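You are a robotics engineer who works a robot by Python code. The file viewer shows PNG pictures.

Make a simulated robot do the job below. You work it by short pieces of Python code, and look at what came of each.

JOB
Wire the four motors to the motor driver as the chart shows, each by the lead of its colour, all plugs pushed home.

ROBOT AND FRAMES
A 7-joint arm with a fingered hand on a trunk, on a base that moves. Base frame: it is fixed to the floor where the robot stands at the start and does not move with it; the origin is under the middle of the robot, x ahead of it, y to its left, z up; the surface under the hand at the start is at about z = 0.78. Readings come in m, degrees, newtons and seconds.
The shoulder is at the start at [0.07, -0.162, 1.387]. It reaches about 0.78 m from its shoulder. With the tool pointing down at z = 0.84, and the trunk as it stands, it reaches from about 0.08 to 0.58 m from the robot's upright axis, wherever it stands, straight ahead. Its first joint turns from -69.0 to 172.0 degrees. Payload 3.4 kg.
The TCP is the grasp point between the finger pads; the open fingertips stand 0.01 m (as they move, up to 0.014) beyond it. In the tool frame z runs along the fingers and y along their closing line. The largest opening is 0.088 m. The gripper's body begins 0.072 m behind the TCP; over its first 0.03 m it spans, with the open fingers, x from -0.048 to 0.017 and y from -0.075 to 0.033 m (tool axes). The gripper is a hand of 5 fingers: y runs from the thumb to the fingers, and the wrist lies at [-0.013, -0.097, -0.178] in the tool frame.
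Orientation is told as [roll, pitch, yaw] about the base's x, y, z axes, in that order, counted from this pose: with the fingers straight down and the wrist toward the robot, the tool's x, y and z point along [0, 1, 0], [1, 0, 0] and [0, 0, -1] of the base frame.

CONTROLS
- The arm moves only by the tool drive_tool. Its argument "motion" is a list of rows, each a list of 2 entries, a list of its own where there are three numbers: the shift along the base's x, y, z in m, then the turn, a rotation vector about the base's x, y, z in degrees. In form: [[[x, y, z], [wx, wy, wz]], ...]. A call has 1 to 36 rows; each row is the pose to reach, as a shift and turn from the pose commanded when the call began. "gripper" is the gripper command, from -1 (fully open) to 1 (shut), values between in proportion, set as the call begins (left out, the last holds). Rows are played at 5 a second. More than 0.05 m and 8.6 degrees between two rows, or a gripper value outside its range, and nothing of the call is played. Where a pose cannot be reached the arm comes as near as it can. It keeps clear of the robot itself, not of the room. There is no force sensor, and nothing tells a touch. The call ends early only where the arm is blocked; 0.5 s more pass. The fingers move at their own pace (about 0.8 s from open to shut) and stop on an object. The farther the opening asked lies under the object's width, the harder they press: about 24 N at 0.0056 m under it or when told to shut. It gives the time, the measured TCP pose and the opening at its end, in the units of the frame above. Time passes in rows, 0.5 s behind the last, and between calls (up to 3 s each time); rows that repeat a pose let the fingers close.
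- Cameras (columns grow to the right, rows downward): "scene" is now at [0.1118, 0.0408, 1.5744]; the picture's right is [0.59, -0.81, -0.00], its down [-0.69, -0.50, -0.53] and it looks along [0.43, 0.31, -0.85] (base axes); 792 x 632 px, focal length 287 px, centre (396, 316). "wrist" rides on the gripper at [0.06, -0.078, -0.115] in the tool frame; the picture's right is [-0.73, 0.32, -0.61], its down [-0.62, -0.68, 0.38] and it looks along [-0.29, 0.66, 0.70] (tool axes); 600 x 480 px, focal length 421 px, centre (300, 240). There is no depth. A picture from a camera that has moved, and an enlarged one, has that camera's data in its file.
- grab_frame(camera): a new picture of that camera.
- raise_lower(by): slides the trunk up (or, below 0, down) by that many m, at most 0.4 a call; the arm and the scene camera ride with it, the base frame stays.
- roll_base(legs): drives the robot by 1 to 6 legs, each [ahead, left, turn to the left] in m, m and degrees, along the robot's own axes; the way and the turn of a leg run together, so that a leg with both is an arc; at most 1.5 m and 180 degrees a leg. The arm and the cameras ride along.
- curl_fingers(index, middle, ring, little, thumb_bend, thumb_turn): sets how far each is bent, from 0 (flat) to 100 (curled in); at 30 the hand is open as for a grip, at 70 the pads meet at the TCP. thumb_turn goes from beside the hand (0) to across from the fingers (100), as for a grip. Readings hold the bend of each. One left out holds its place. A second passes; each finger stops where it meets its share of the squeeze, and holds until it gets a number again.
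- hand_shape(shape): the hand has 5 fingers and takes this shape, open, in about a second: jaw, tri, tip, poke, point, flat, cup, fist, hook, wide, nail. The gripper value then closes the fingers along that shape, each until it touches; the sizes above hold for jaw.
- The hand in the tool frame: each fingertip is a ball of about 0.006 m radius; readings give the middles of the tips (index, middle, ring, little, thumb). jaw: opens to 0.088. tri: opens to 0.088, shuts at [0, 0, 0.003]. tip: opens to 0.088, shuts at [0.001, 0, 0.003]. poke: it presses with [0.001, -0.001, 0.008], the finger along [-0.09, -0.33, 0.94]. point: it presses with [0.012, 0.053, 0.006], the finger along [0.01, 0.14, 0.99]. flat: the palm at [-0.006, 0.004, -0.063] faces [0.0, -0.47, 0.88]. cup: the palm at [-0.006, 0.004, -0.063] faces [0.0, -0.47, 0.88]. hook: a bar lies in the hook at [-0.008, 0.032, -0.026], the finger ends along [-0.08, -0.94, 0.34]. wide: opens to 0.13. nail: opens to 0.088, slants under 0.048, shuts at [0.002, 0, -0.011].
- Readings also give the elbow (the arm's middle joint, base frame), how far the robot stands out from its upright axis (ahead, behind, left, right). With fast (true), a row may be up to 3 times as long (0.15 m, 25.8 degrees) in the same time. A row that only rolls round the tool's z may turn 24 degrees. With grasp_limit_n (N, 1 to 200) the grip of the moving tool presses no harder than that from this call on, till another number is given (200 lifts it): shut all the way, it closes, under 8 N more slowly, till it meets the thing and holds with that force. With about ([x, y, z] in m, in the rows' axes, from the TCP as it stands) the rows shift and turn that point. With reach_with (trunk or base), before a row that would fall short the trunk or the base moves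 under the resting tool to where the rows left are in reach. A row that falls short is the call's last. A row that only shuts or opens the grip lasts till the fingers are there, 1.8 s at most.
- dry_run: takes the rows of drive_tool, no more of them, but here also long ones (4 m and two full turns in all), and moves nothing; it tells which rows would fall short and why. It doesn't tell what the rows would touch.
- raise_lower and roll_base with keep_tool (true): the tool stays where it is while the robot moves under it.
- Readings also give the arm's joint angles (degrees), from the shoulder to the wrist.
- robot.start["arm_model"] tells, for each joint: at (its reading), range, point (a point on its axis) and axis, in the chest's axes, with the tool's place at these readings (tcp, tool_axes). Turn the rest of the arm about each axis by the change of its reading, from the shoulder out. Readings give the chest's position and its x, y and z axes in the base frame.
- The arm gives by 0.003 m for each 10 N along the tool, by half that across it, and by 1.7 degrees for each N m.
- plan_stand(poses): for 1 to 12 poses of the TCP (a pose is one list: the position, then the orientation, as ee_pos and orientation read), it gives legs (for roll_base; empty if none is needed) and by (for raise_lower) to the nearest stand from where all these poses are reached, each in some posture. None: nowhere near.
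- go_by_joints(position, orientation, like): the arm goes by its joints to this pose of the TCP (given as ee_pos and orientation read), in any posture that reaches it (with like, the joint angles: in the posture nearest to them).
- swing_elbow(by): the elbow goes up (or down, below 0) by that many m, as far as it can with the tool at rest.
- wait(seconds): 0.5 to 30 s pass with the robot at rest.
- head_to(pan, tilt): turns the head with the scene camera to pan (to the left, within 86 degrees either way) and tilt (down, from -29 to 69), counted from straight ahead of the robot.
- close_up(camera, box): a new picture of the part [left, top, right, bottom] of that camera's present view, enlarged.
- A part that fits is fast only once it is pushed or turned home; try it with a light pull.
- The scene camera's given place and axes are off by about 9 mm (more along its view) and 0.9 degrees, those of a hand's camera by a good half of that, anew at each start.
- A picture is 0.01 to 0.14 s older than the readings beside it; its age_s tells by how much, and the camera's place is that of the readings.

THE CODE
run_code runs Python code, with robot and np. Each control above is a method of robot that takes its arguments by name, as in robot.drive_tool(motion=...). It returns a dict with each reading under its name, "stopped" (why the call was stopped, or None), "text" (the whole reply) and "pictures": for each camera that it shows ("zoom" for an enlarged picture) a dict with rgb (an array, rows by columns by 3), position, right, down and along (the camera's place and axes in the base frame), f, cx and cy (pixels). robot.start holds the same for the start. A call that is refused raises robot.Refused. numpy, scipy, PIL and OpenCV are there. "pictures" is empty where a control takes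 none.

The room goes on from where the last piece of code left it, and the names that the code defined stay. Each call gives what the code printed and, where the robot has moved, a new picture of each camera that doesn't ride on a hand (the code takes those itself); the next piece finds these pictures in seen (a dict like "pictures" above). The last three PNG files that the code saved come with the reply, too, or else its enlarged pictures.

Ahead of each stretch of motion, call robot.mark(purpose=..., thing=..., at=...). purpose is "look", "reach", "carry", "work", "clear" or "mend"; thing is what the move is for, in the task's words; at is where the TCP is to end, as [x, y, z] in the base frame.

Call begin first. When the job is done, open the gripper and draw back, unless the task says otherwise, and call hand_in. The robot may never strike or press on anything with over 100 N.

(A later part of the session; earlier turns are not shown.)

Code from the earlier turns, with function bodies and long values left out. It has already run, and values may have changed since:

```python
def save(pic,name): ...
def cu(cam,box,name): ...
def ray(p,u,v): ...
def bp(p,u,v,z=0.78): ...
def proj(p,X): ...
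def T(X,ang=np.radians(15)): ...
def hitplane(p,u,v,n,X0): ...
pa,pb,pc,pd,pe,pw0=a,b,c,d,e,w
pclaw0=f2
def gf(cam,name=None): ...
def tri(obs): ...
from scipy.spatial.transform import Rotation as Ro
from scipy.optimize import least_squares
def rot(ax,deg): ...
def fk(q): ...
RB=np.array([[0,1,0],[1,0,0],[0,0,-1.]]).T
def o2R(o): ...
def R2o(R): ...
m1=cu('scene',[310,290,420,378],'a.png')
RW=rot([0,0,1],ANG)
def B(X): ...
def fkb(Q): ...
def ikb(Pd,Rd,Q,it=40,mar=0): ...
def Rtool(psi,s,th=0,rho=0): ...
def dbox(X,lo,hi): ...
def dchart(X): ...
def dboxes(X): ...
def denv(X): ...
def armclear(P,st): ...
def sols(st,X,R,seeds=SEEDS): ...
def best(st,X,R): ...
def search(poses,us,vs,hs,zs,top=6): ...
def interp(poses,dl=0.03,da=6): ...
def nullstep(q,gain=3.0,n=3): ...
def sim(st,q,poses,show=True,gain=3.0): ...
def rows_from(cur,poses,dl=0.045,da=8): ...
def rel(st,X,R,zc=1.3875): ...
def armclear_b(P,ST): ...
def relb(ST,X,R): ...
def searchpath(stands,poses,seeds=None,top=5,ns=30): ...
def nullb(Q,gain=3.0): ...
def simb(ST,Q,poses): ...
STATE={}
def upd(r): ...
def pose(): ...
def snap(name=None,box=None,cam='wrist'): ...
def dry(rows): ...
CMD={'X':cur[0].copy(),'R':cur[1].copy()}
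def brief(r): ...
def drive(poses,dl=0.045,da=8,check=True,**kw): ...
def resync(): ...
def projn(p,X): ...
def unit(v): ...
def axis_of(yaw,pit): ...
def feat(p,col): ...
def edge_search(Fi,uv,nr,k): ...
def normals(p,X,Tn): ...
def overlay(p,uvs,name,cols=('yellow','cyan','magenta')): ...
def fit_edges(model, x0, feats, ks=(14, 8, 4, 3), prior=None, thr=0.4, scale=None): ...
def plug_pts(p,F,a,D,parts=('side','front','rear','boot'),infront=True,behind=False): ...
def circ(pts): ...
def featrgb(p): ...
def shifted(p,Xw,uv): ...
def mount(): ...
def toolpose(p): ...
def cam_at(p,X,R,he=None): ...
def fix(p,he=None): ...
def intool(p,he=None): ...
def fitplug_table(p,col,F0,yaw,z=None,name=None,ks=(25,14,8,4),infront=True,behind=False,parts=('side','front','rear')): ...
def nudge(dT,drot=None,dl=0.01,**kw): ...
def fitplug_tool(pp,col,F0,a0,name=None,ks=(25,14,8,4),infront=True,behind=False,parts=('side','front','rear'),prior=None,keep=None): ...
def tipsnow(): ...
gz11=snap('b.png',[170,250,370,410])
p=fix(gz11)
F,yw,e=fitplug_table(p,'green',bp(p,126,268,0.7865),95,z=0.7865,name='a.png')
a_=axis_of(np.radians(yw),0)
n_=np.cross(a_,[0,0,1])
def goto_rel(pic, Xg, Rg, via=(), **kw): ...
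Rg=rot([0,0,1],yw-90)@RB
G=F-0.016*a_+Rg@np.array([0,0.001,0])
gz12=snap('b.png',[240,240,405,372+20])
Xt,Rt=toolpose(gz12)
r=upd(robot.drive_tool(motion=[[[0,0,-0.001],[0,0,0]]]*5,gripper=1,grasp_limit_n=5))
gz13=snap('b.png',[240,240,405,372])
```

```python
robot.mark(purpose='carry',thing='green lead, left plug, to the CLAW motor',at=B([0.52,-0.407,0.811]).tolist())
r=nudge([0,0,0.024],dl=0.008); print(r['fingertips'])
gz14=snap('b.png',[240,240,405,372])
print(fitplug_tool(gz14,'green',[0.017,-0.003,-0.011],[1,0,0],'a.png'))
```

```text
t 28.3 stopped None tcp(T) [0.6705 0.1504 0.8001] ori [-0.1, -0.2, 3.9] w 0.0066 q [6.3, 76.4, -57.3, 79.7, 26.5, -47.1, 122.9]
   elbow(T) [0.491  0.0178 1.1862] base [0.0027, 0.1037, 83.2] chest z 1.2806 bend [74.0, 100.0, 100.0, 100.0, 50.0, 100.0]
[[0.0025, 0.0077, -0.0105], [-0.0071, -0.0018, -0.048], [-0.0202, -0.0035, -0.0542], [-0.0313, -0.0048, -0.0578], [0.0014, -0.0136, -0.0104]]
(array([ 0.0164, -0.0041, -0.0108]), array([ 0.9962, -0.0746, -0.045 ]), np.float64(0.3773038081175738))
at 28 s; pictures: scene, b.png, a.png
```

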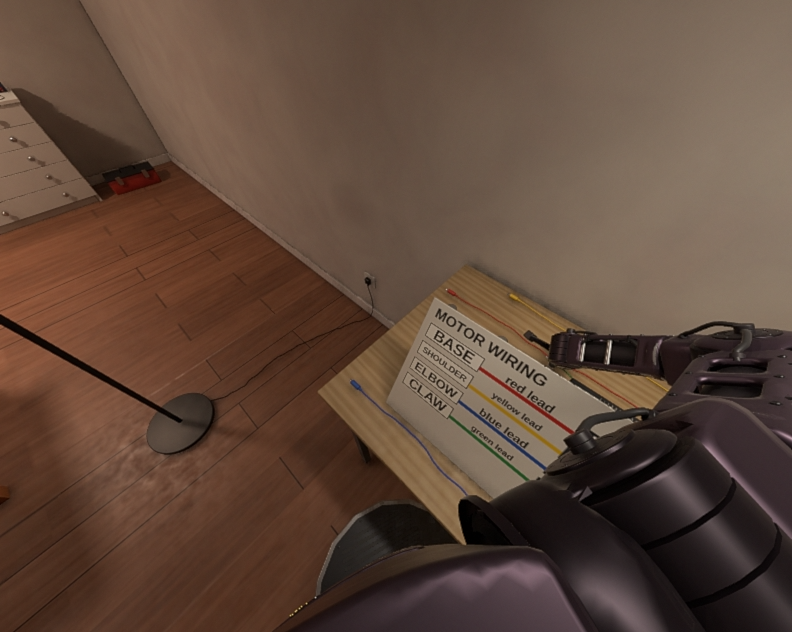

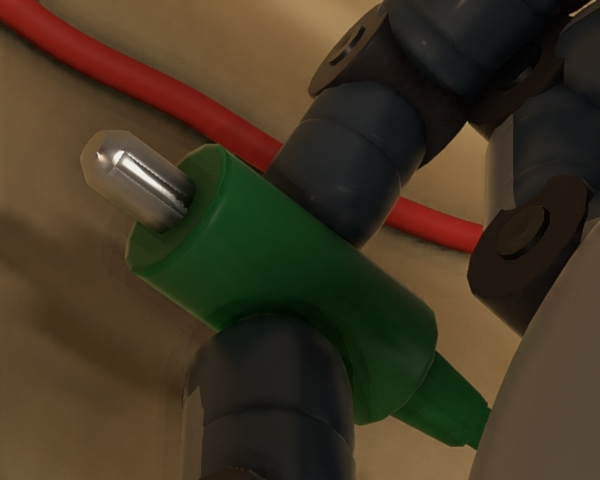

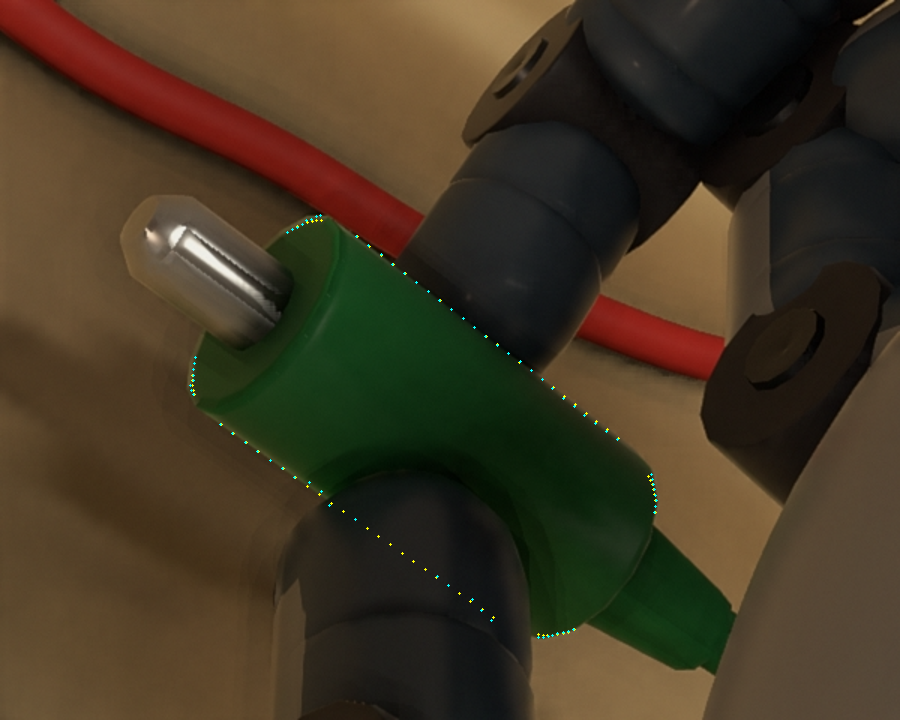

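```python
gz15=snap('b.png',[240,240,405,372])
print(fitplug_tool(gz15,'green',[0.017,-0.003,-0.011],[1,0,0],'a.png')); print(tipsnow())
```

```text
(array([ 0.0164, -0.0041, -0.0107]), array([ 0.9964, -0.0734, -0.0416]), np.float64(0.4095350558902996))
[[ 0.0027  0.0075 -0.0099]
 [-0.0077 -0.0031 -0.0479]
 [-0.0216 -0.005  -0.0539]
 [-0.0316 -0.0057 -0.0579]
 [ 0.0011 -0.0136 -0.0109]]
at 28 s; pictures: scene, b.png, a.png
```

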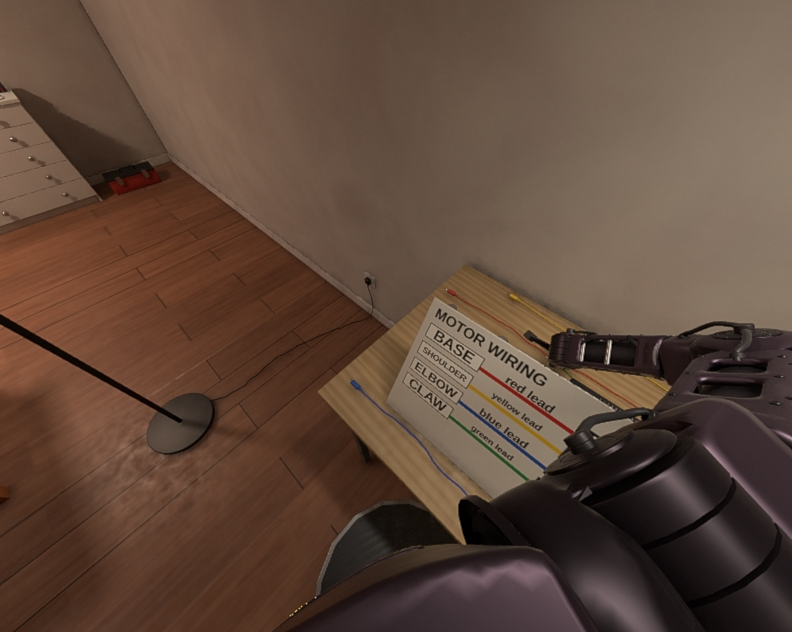

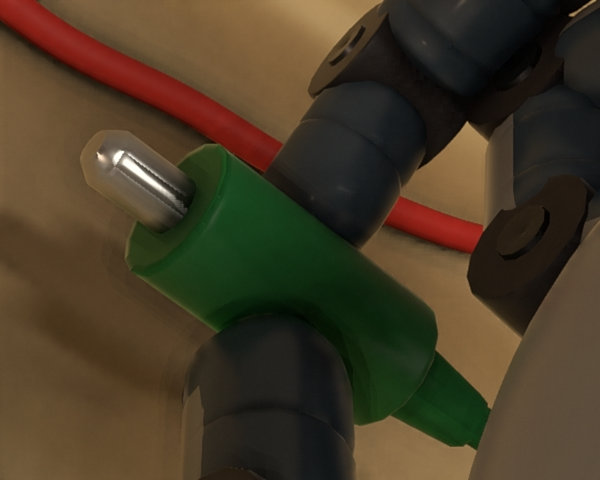

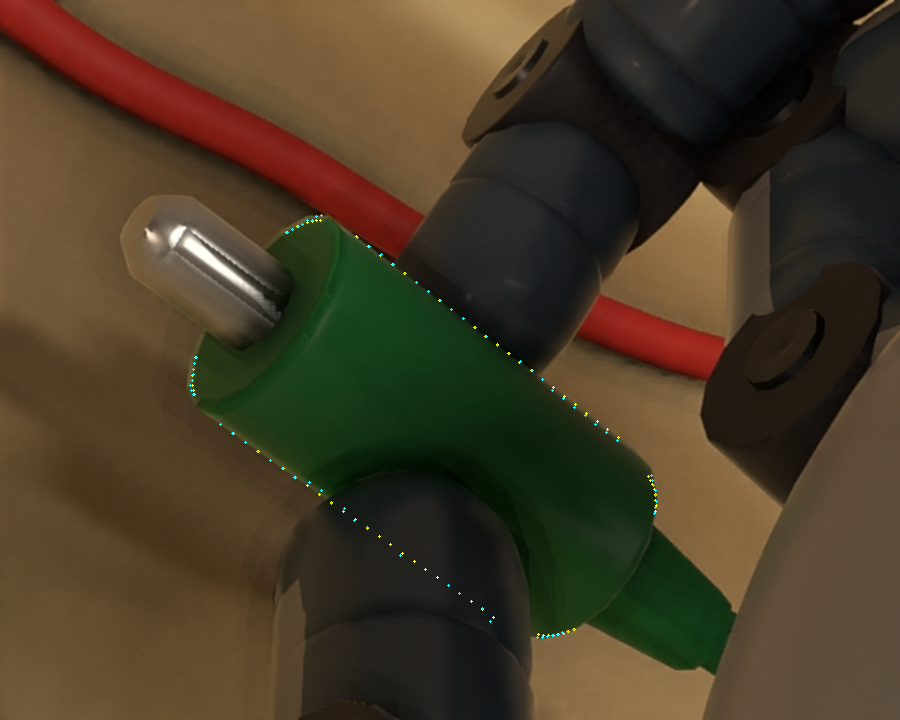

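```python
r=drive([(B([0.672,0.14,0.86]),RW@Rtool(78,1)),(B([0.685,0.07,0.945]),RW@Rtool(72,1))])
print(r['fingertips'])
w16=snap('c.png'); gz16=snap('b.png',[240,240,405,372])
print(fitplug_tool(gz16,'green',[0.0164,-0.004,-0.011],[1,-0.07,-0.04],'a.png'))
q=np.array(r['joint angles'])
for st in [(0.03,0.11,30,1.281),(0.03,0.10,25,1.281),(0.03,0.10,35,1.281)]:
    pX,pR,_,_=fkb(q[None]); print(st,rot([0,0,1],st[2])@pX[0]+[st[0],st[1],st[3]])
    sim(st,q,[([0.54,-0.33,0.93],Rtool(20,1)),([0.43,-0.39,0.85],Rtool(4,1)),([0.519,-0.407,0.811],Rtool(4,1))],gain=0)
```

```text
t 29.9 stopped None tcp(T) [0.6837 0.0719 0.9442] ori [-0.3, 0.0, -2.9] w 0.0065 q [1.3, 107.8, -64.4, 100.4, 39.1, -38.2, 134.4]
   elbow(T) [0.4874 0.0019 1.3515] base [0.0027, 0.1037, 83.2] chest z 1.2806 bend [74.0, 100.0, 100.0, 100.0, 50.0, 100.0]
[[0.0025, 0.0077, -0.0105], [-0.0071, -0.0018, -0.048], [-0.0202, -0.0035, -0.0542], [-0.0313, -0.0048, -0.0578], [0.0014, -0.0136, -0.0104]]
(array([ 0.0165, -0.0031, -0.0099]), array([ 0.9988, -0.0335, -0.035 ]), np.float64(0.31721955148371367))
(0.03, 0.11, 30, 1.281) [ 0.5239 -0.311   0.947 ]
   [ 0.54 -0.33  0.93] [ -0. 101. -57.  90.  54. -45. 128.] mar 36 clear 0.137 err 0.0 elbow [ 0.34 -0.25  1.32]
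   [ 0.43 -0.39  0.85] [ -6.  94. -73.  84.  47. -36. 155.] mar 17 clear 0.12 err 0.0 elbow [ 0.33 -0.26  1.28]
   [ 0.519 -0.407  0.811] [  6.  75. -63.  48.  64. -41. 114.] mar 27 clear 0.038 err 0.0 elbow [ 0.34 -0.23  1.18]
(0.03, 0.1, 25, 1.281) [ 0.4853 -0.3625  0.947 ]
   [ 0.54 -0.33  0.93] [  2.  95. -46.  91.  50. -57. 121.] mar 24 clear 0.137 err 0.0 elbow [ 0.31 -0.29  1.29]
   [ 0.43 -0.39  0.85] [ -7.  92. -61.  87.  46. -45. 148.] mar 24 clear 0.12 err 0.0 elbow [ 0.3  -0.29  1.27]
   [ 0.519 -0.407  0.811] [  9.  71. -52.  52.  51. -50. 113.] mar 31 clear 0.038 err 0.0 elbow [ 0.31 -0.26  1.17]
(0.03, 0.1, 35, 1.281) [ 0.5587 -0.2764  0.947 ]
   [ 0.54 -0.33  0.93] [ -0. 105. -66.  91.  54. -39. 136.] mar 36 clear 0.137 err 0.0 elbow [ 0.36 -0.23  1.33]
   [ 0.43 -0.39  0.85] [ -4.  95. -83.  85.  44. -31. 165.] mar 7 clear 0.12 err 0.0 elbow [ 0.36 -0.24  1.28]
   [ 0.519 -0.407  0.811] [  4.  78. -74.  50.  73. -34. 121.] mar 17 clear 0.038 err 0.0 elbow [ 0.36 -0.23  1.19]
at 30 s; pictures: scene, c.png, b.png, a.png
```

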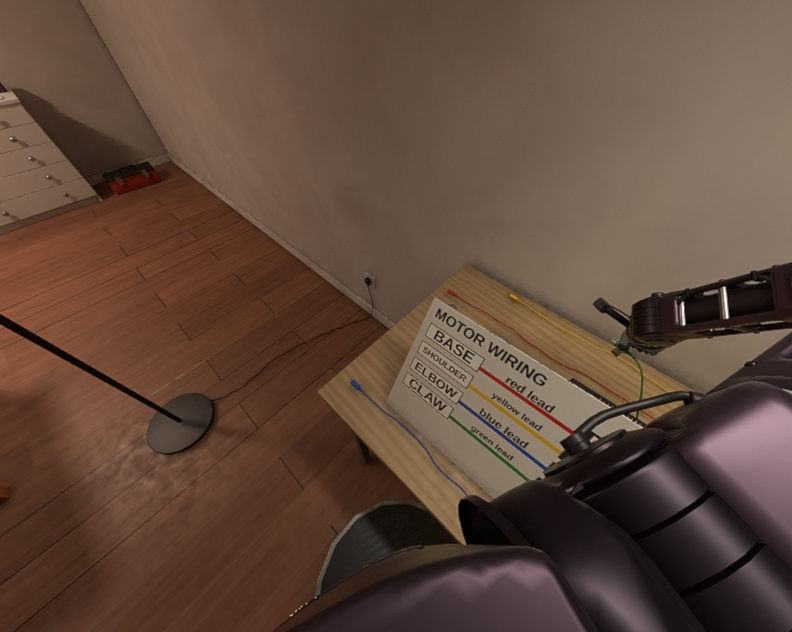

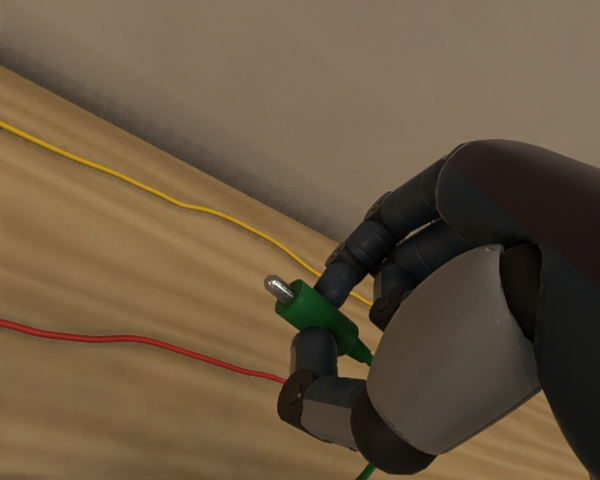

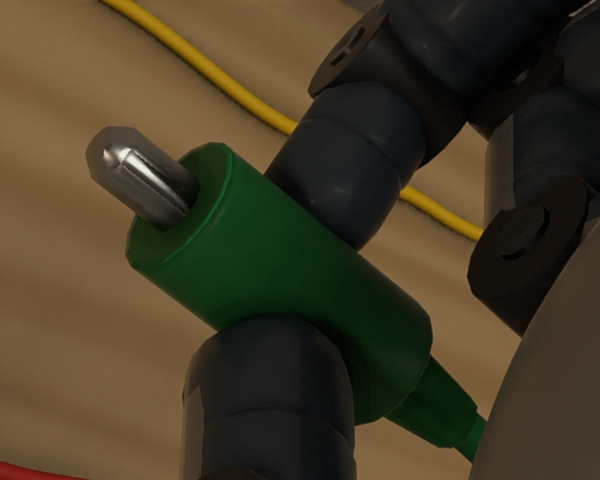

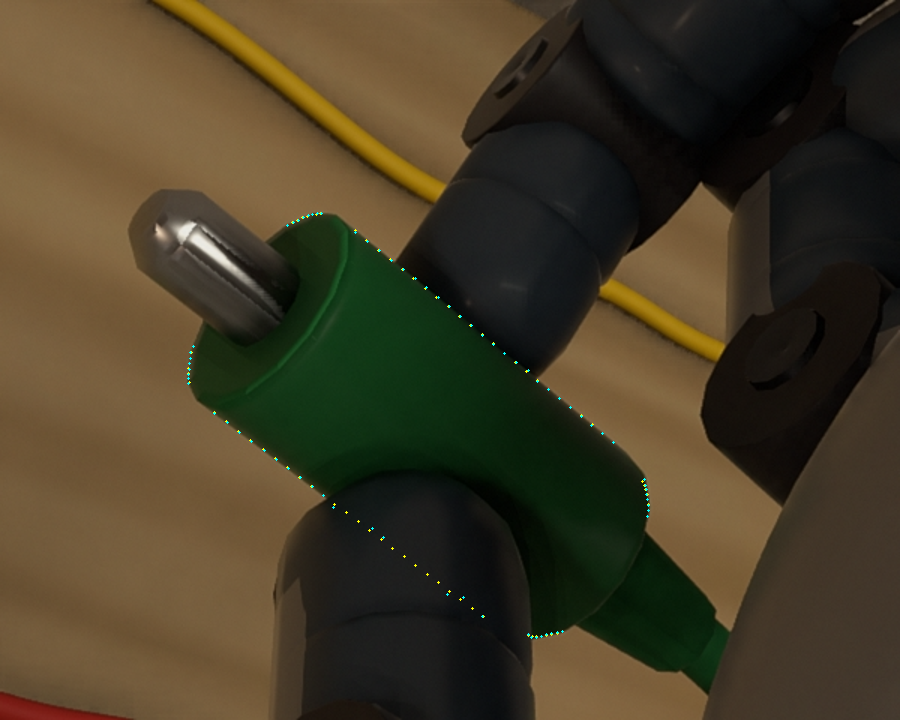

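```python
r=upd(robot.roll_base(legs=[[0,0,-38]])); brief(r); resync(); print(r['fingertips'])
w17=snap('a.png')
```

```text
t 32.5 stopped None tcp(T) [ 0.5289 -0.3233  0.9441] ori [-0.2, -0.1, -40.8] w 0.0065 q [1.3, 107.9, -64.5, 100.5, 39.0, -38.2, 134.6]
   elbow(T) [ 0.3323 -0.2596  1.3531] base [-0.0018, 0.1055, 45.3] chest z 1.2809 bend [74.0, 100.0, 100.0, 100.0, 50.0, 100.0]
[[0.0025, 0.0077, -0.0105], [-0.0071, -0.0018, -0.048], [-0.0202, -0.0035, -0.0542], [-0.0313, -0.0048, -0.0578], [0.0037, -0.0126, -0.0109]]
at 33 s; pictures: scene, a.png
```

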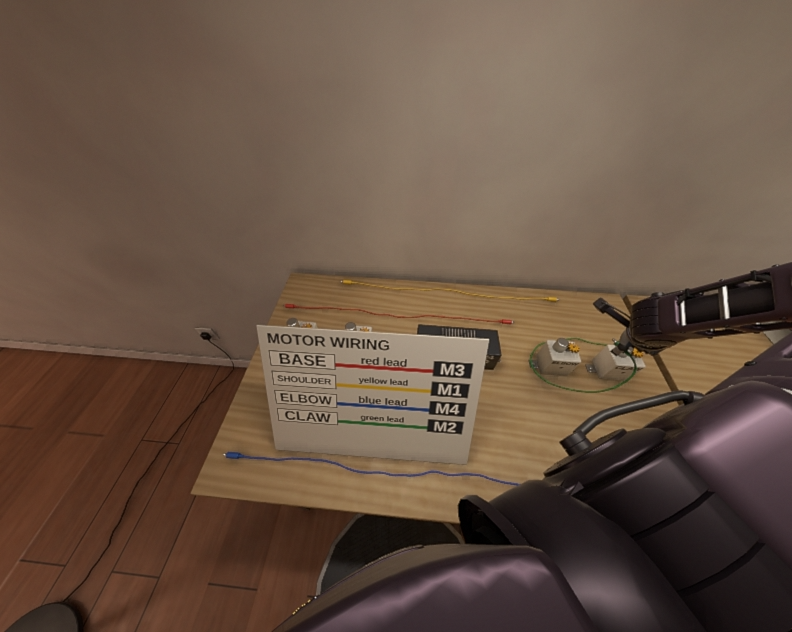

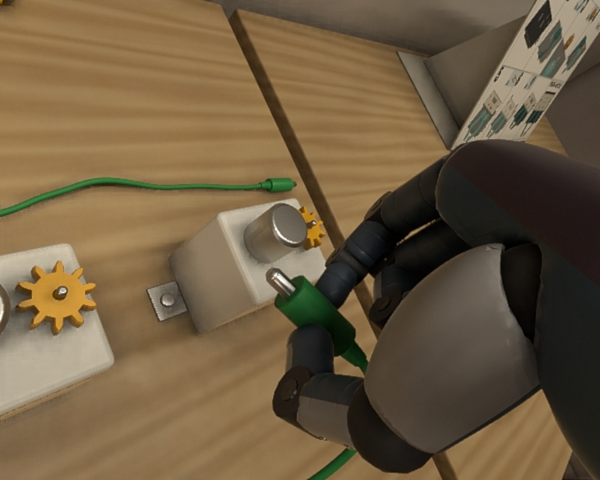

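```python
s17=snap('c.png',[510,290,680,426],cam='scene')
gz17=snap('b.png',[240,240,405,372]); cz17=snap('a.png',[140,170,340,330+0])
print(fitplug_tool(gz17,'green',[0.0164,-0.003,-0.010],[1,0.05,-0.04]))
for X,R in [([0.43,-0.39,0.85],Rtool(0,1)),([0.44,-0.39,0.83],Rtool(0,1)),([0.45,-0.39,0.82],Rtool(0,1)),([0.44,-0.39,0.83],Rtool(10,1)),([0.49,-0.407,0.811],Rtool(0,1))]:
    p=cam_at(w17,B(X),RW@R); print(X,projn(p,[B([0.539,-0.408,0.821]),B([0.539,-0.373,0.857]),B([0.539,-0.443,0.857]),B([0.539,-0.443,0.78]),B([0.539,-0.373,0.78])]).round().tolist())
```

```text
(array([ 0.0166, -0.0023, -0.0102]), array([ 0.9971,  0.0158, -0.0742]), np.float64(0.4723880316787176))
[0.43, -0.39, 0.85] [[45.0, 124.0], [-36.0, 109.0], [140.0, 11.0], [83.0, 137.0], [-47.0, 239.0]]
[0.44, -0.39, 0.83] [[85.0, 110.0], [17.0, 85.0], [188.0, -13.0], [114.0, 128.0], [-16.0, 234.0]]
[0.45, -0.39, 0.82] [[122.0, 113.0], [72.0, 90.0], [229.0, -13.0], [141.0, 131.0], [16.0, 242.0]]
[0.44, -0.39, 0.83] [[129.0, 96.0], [69.0, 47.0], [237.0, -2.0], [155.0, 126.0], [20.0, 199.0]]
[0.49, -0.407, 0.811] [[212.0, 220.0], [215.0, 263.0], [326.0, 90.0], [205.0, 207.0], [98.0, 350.0]]
at 37 s; pictures: c.png, b.png, a.png
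```

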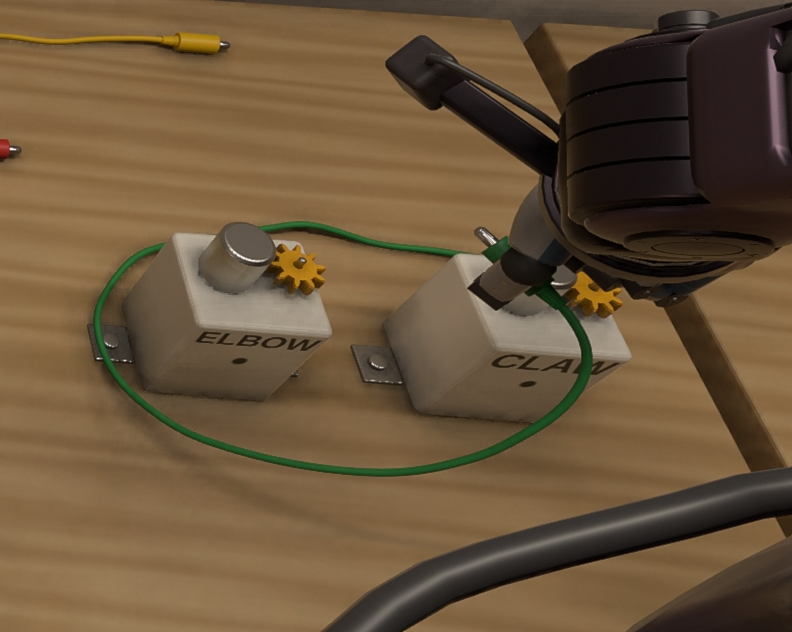

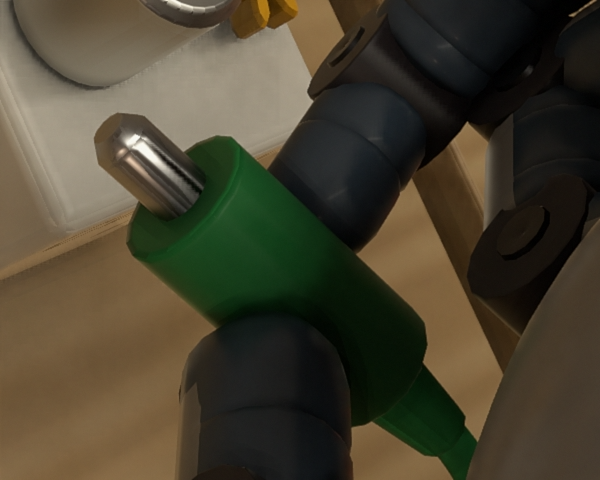

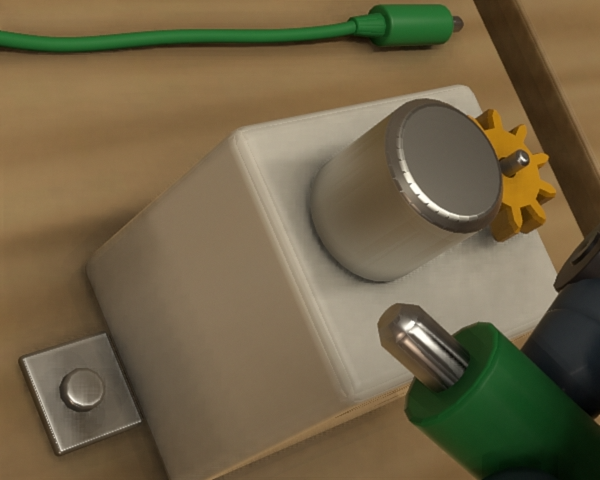

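```python
r=drive([(B([0.47,-0.345,0.91]),RW@Rtool(18,1)),(B([0.448,-0.385,0.825]),RW@Rtool(0,1))],dl=0.035); print(r['fingertips'])
w18=snap('a.png'); s18=snap('c.png',[540,320,680,432],cam='scene'); gz18=snap('b.png',[240,240,405,372])
```

```text
t 41.9 stopped None tcp(T) [ 0.4471 -0.3853  0.8254] ori [-0.2, 0.0, -75.2] w 0.0066 q [1.2, 88.8, -73.7, 80.3, 51.7, -42.4, 150.4]
   elbow(T) [ 0.3332 -0.2659  1.2449] base [-0.0018, 0.1055, 45.3] chest z 1.2806 bend [74.0, 100.0, 100.0, 100.0, 50.0, 100.0]
[[0.0025, 0.0077, -0.0105], [-0.0071, -0.0018, -0.048], [-0.0202, -0.0035, -0.0542], [-0.0313, -0.0048, -0.0578], [0.0021, -0.0135, -0.011]]
at 43 s; pictures: scene, a.png, c.png, b.png
```

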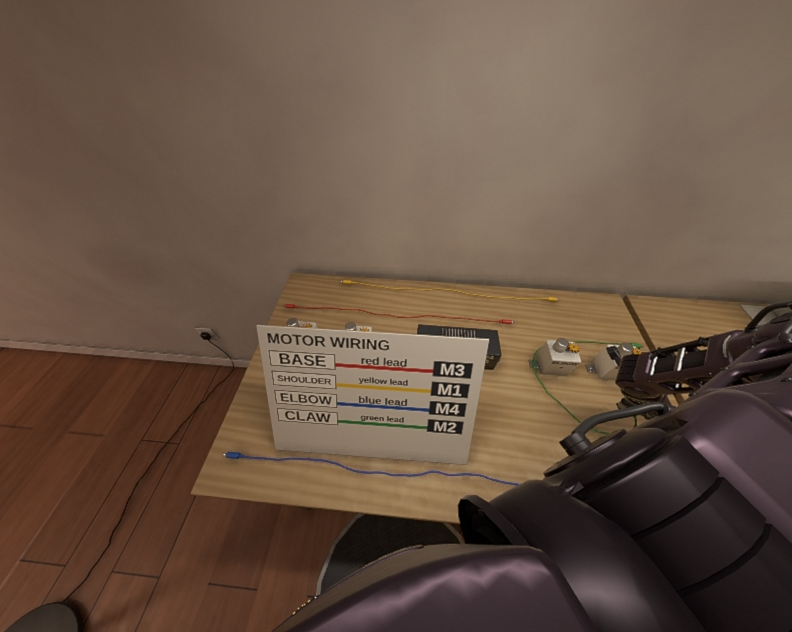

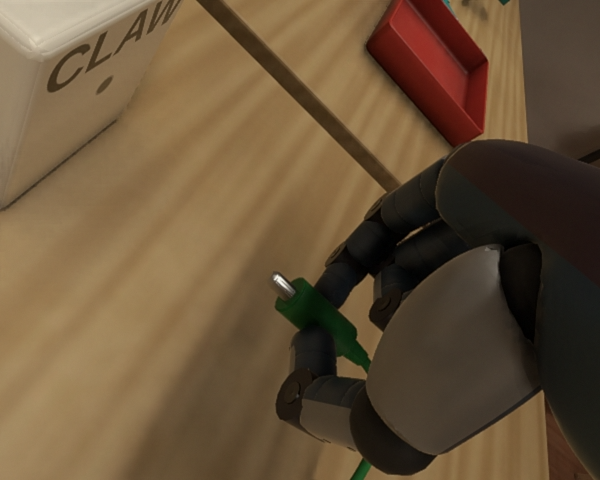

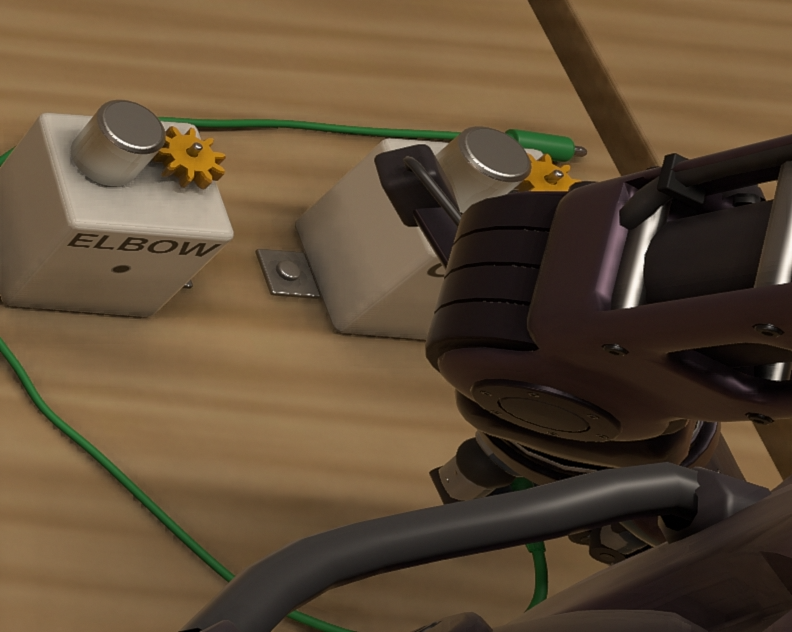

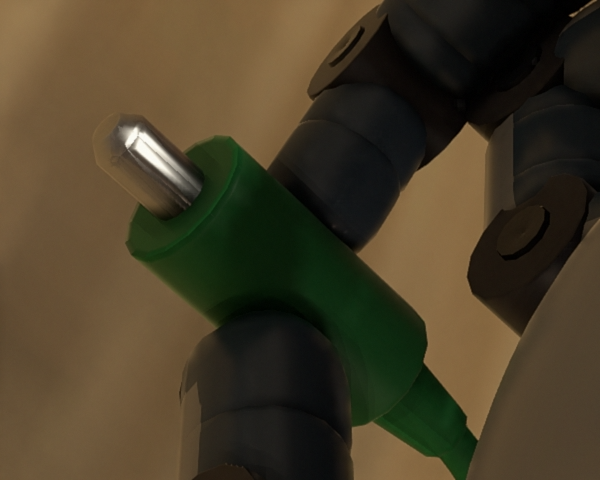

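```python
cz18=snap('a.png',[0,0,280,224]); sk18=snap('b.png',[55,45,155,125]); gz18b=snap('c.png',[255,262,365,350])
p=fix(cz18); print(T(p['position']))
```

```text
[ 0.5097 -0.3099  0.9344]
at 44 s; pictures: a.png, b.png, c.png
```

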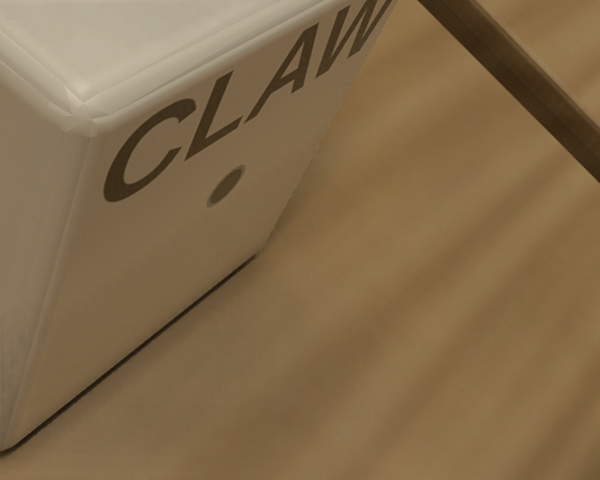

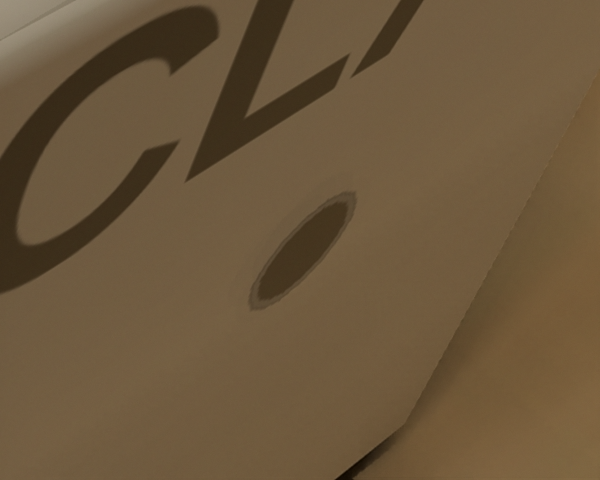

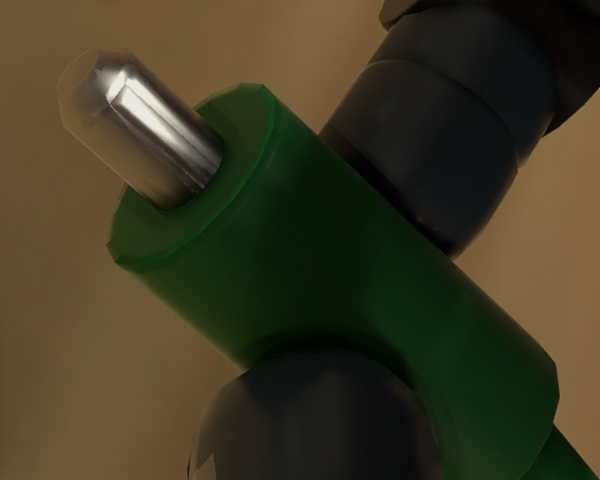

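```python
E3=np.eye(3)
def box_edges(C,lo,hi,r,n=14,skip=()):
    pts=[];tan=[];lab=[]
    for ax in range(3):
        i,j=[k for k in range(3) if k!=ax]
        for si in (-1,1):
            for sj in (-1,1):
                name='uvz'[i]+'-+'[si>0]+'uvz'[j]+'-+'[sj>0]
                if name in skip: continue
                c=np.zeros(3); c[i]=hi[i]-r if si>0 else lo[i]+r; c[j]=hi[j]-r if sj>0 else lo[j]+r
                w_=C-c; w_[ax]=0; d=np.linalg.norm(w_); e1=w_/d; e2=np.cross(E3[ax],e1)
                best_=max((1,-1),key=lambda sg:min(si*(r/d*e1+sg*e2)[i],sj*(r/d*e1+sg*e2)[j]))
                nn=r/d*e1+best_*np.sqrt(1-(r/d)**2)*e2
                P=np.tile(c+r*nn,(n,1)); P[:,ax]=np.linspace(lo[ax]+0.006,hi[ax]-0.006,n)
                pts.append(P); tan.append(np.tile(E3[ax],(n,1))); lab+= [name if min(si*nn[i],sj*nn[j])>0 else 'x']*n
    return np.vstack(pts),np.vstack(tan),np.array(lab)
def circle(c,r,ax,n=24):
    i,j=[k for k in range(3) if k!=ax]; t=np.linspace(0,2*np.pi,n,endpoint=False)[:,None]
    return np.array(c)+r*(np.cos(t)*E3[i]+np.sin(t)*E3[j]),-np.sin(t)*E3[i]+np.cos(t)*E3[j]
def vcyl(C,c,r,z0,z1,n=6):
    w_=C-np.array([c[0],c[1],0]); w_[2]=0; d=np.linalg.norm(w_); e1=w_/d; e2=np.cross(E3[2],e1); P=[]
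    for sg in (1,-1):
        nn=r/d*e1+sg*np.sqrt(max(1-(r/d)**2,0))*e2; P+=[[c[0]+r*nn[0],c[1]+r*nn[1],z] for z in np.linspace(z0,z1,n)]
    return np.array(P),np.tile(E3[2],(2*n,1))
MM=dict(W=0.071,Dp=0.060,H=0.078,r=0.003,hs=0.0415,rs=0.0036,cu=0.030,cv=0.016,rc=0.0145,hc=0.105,rt=0.0125)
def motor_pts(p,P4,M):
    Rm=rot([0,0,1],P4[3]); O=np.array(P4[:3]); C=Rm.T@(np.array(p['position'])-O)
    X,Tn,lab=box_edges(C,[0,-M['W']/2,0],[M['Dp'],M['W']/2,M['H']],M['r'],skip=('v-z-','v+z-','u+z-'))
    Xs=[X];Ts=[Tn];L=list(lab)
    x,t=circle([0,0,M['hs']],M['rs'],0); Xs.append(x);Ts.append(t);L+=['sock' if C[0]<-0.01 else 'x']*len(x)
    x,t=circle([M['cu'],M['cv'],M['hc']],M['rt'],2); Xs.append(x);Ts.append(t);L+=['cantop']*len(x)
    x,t=vcyl(C,[M['cu'],M['cv']],M['rc'],M['H']+0.006,M['hc']-0.004); Xs.append(x);Ts.append(t);L+=['can']*len(x)
    return np.vstack(Xs)@Rm.T+O,np.vstack(Ts)@Rm.T,np.array(L)
views=[(fix(cz17),'claw'),(fix(cz18),'claw'),(pb,'claw')]
for (p,_),nm,uv in zip(views,'abc',[None,(225,186),(538,478)]):
    P4=[*B([0.540,-0.408,0.78]),15]
    if uv is not None: P4[:3]=bp(p,*uv,0.8215)-[0,0,0.0415]
    print(T(P4[:3]))
    X,Tn,lab=motor_pts(p,P4,MM); overlay(p,[projn(p,X[lab!='x'])],nm+'.png',cols=('red',))
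```

```text
[ 0.54  -0.408  0.78 ]
[ 0.5461 -0.4119  0.78  ]
[ 0.5369 -0.4074  0.78  ]
at 44 s; pictures: a.png, b.png, c.png
```

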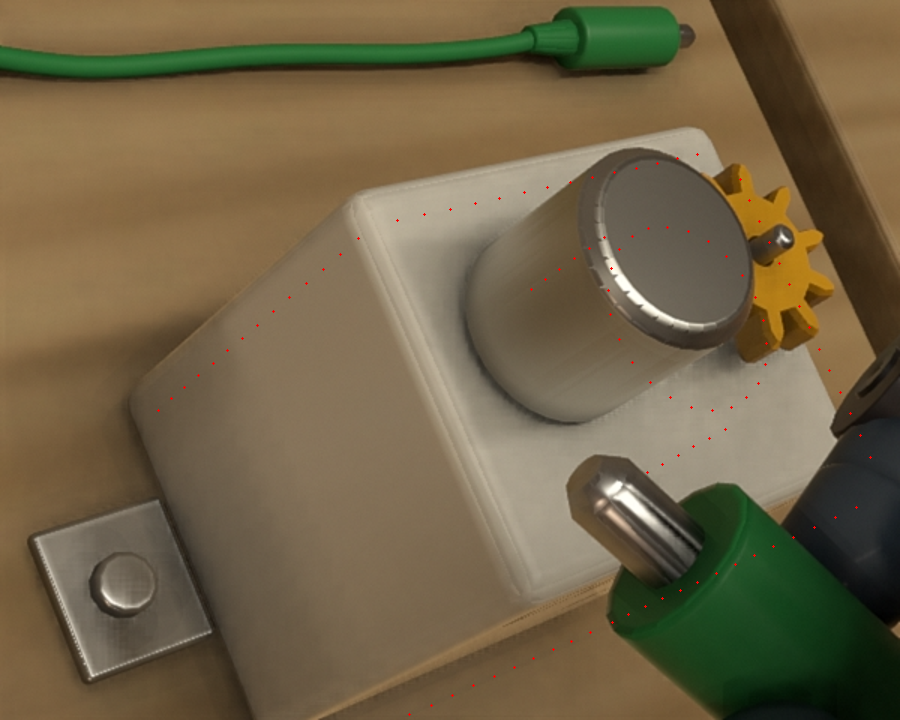

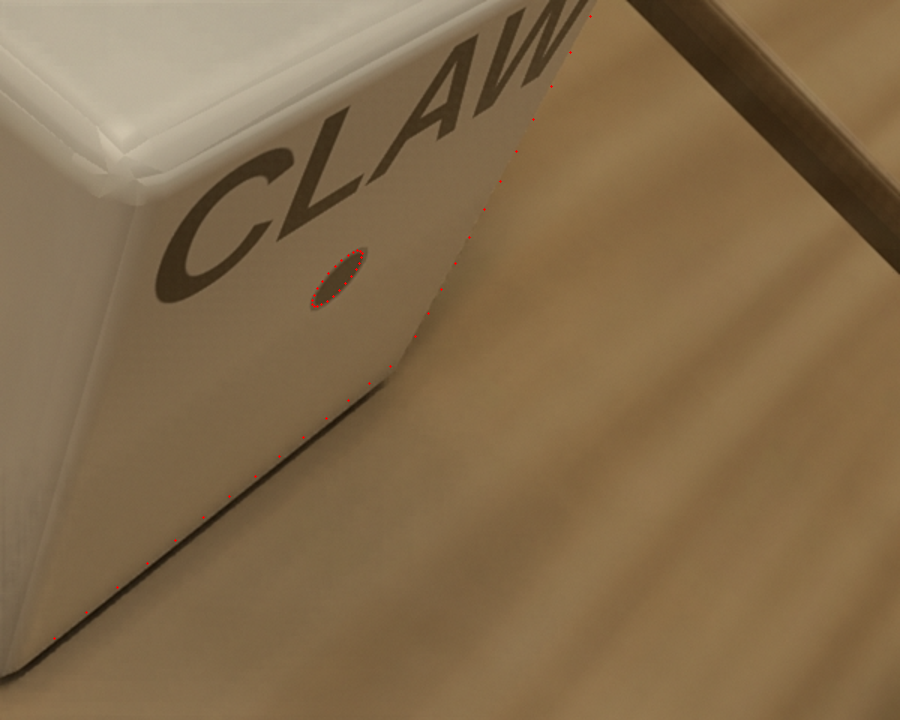

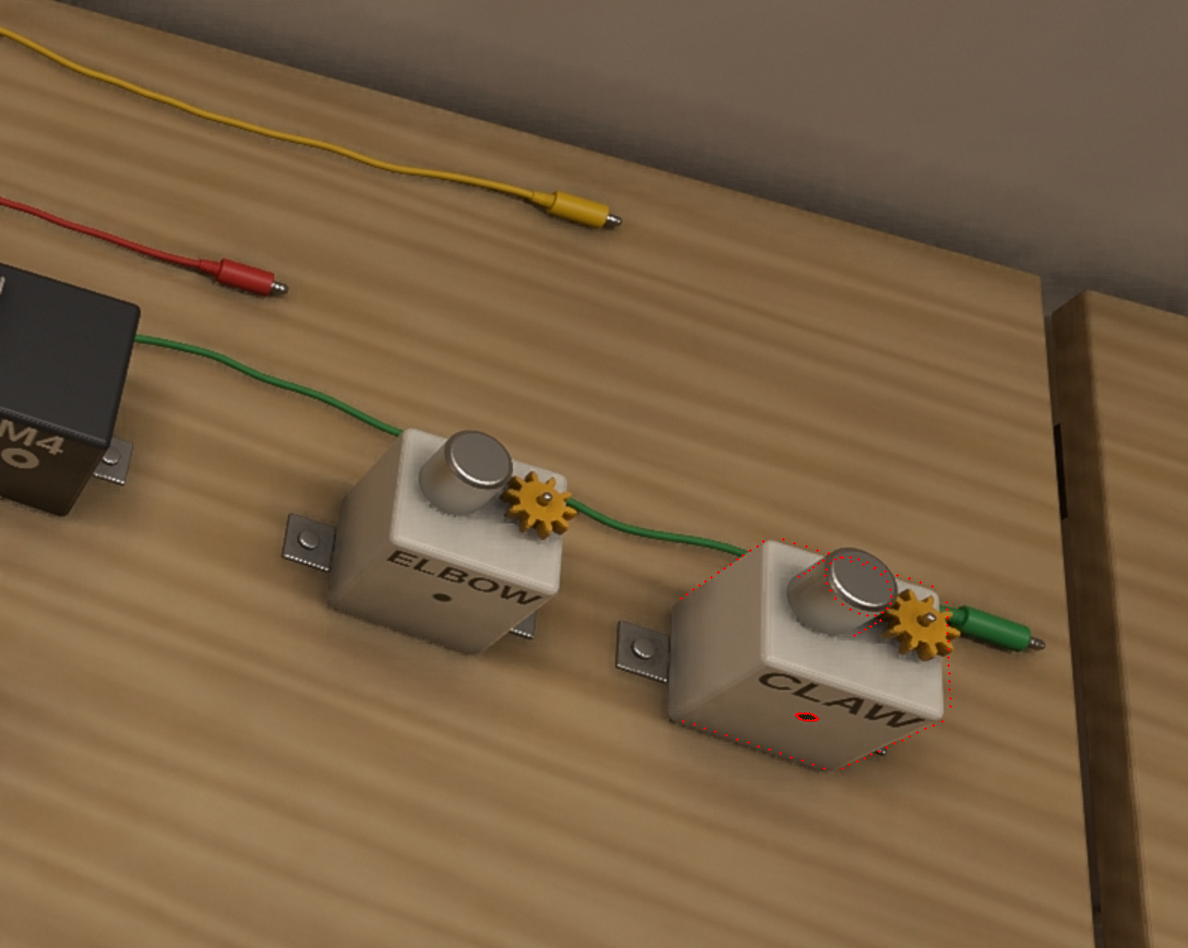

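```python
pclaw0.update(cam='wrist',tcp=np.array([0.4598,-0.3712,1.1461]),R=o2R([0.1,0.1,0]))
KEYS=['W','Dp','H','r','hs','rs','cu','cv','rc','hc','rt','gu','gv','gz','sv','sz','tw','tv']
MM.update(gu=0.03,gv=-0.02,gz=0.093,sv=0.046,sz=0.004,tw=0.012,tv=0.056,hc=0.107)
def mpoints(M): return dict(sock=[0,0,M['hs']],can=[M['cu'],M['cv'],M['hc']],pin=[M['gu'],M['gv'],M['gz']],screw=[M['Dp']/2,M['sv'],M['sz']],tb=[M['Dp']/2+M['tw'],M['tv'],0.002],tf=[M['Dp']/2-M['tw'],M['tv'],0.002])
V=[(fix(cz17),dict(can=(450,160),pin=(521,157),screw=(82,389),tb=(20,358),tf=(59,454)),0.001,-0.408),
   (fix(cz18),dict(sock=(225.5,186)),0.001,-0.408),
   (fix(pclaw0),dict(sock=(211,283),can=(261,98),pin=(344,170),screw=(87,208),tb=(75,176),tf=(43,222)),0.002,-0.408),
   (pb,dict(sock=(538,478),can=(575,385),pin=(620,411),screw=(429,433),tb=(415,414),tf=(411,446)),0.008,-0.408),
   (m1,dict(sock=(560,269),can=(482,154),pin=(543,134),screw=(440,334),tb=(410,328),tf=(439,362)),0.008,-0.408),
   (m1,dict(sock=(282,456),can=(187,340),pin=(259,313),screw=(163,517),tb=(133,515),tf=(161,549)),0.008,-0.257),
   (s17,dict(sock=(239,361),can=(248,243),pin=(301,261),screw=(112,342)),0.008,-0.257)]
def unpack(x):
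    M=dict(zip(KEYS,x[:len(KEYS)])); return M,x[len(KEYS):].reshape(-1,6)
def tilted(p,P):  # small tilt of the camera about the motor
    Rt=Ro.from_rotvec([P[4],P[5],0]).as_matrix(); q=dict(p); O=P[:3]
    q['position']=O+Rt@(p['position']-O)
    for k in ('right','down','along'): q[k]=Rt@p[k]
    return q
x0=np.concatenate([[MM[k] for k in KEYS]]+[[*B([0.541,v[3],0.78]),15,0,0] for v in V]); xprior=x0.copy()
def ptres(x):
    M,PP=unpack(x); mp=mpoints(M); r=[]
    for (p,o,sz,_),P in zip(V,PP):
        q=tilted(p,P)
        for k,uv in o.items(): r+=list((projn(q,P[:3]+rot([0,0,1],P[3])@mp[k])[0]-uv)/1.2)
        st=0.006 if p.get('cam')=='wrist' else 0.012
        r+=[(P[2]-0.78)/sz,(P[3]-15)/1.0,P[4]/st,P[5]/st]
    r+=list((x[:len(KEYS)]-xprior[:len(KEYS)])/0.004)
    return np.array(r)
s=least_squares(ptres,x0,x_scale='jac'); x1=s.x; M,PP=unpack(x1); print({k:round(v*1000,1) for k,v in M.items()})
labs=[motor_pts(tilted(v[0],P),P,M)[2]!='x' for v,P in zip(V,PP)]
def model(x):
    M,PP=unpack(x); out=[]
    for v,P,m in zip(V,PP,labs):
        q=tilted(v[0],P); X,Tn,lab=motor_pts(q,P,M); out.append((q,X[m],Tn[m]))
    return out
x2,obs,s=fit_edges(model,x1,[featrgb(v[0]) for v in V],ks=(9,5,3),prior=ptres,thr=0.3)
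M,PP=unpack(x2); print({k:round(v*1000,1) for k,v in M.items()})
for P in PP: print(T(P[:3]),P[3].round(2),np.degrees(P[4:]).round(2))
for i,nm in zip((0,1,2),'abc'):
    q,X,_=model(x2)[i]; overlay(q,[projn(q,X),obs[i][0][obs[i][2]]],nm+'.png',cols=('red','cyan'))
```

```text
{'W': np.float64(71.0), 'Dp': np.float64(59.3), 'H': np.float64(78.0), 'r': np.float64(3.0), 'hs': np.float64(43.9), 'rs': np.float64(3.6), 'cu': np.float64(33.5), 'cv': np.float64(14.3), 'rc': np.float64(14.5), 'hc': np.float64(107.8), 'rt': np.float64(12.5), 'gu': np.float64(33.5), 'gv': np.float64(-18.8), 'gz': np.float64(94.9), 'sv': np.float64(48.0), 'sz': np.float64(4.4), 'tw': np.float64(11.6), 'tv': np.float64(57.3)}
{'W': np.float64(69.7), 'Dp': np.float64(60.0), 'H': np.float64(79.6), 'r': np.float64(3.8), 'hs': np.float64(46.6), 'rs': np.float64(3.2), 'cu': np.float64(34.3), 'cv': np.float64(13.9), 'rc': np.float64(13.9), 'hc': np.float64(109.2), 'rt': np.float64(12.5), 'gu': np.float64(34.3), 'gv': np.float64(-19.1), 'gz': np.float64(96.1), 'sv': np.float64(47.3), 'sz': np.float64(6.6), 'tw': np.float64(11.9), 'tv': np.float64(56.1)}
[ 0.5452 -0.4053  0.7792] 14.73 [-0.38  0.16]
[ 0.5471 -0.4144  0.7727] 14.46 [0.29 0.47]
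[ 0.5426 -0.407   0.7802] 14.59 [-0.19  0.01]
[ 0.532  -0.4029  0.7829] 15.24 [-0.12 -0.34]
[ 0.5406 -0.3937  0.7865] 15.21 [-0.57  0.03]
[ 0.5406 -0.2447  0.7868] 15.01 [-0.42 -0.05]
[ 0.5339 -0.2512  0.7813] 15.45 [-0.27 -0.36]
at 44 s; pictures: a.png, b.png, c.png
```

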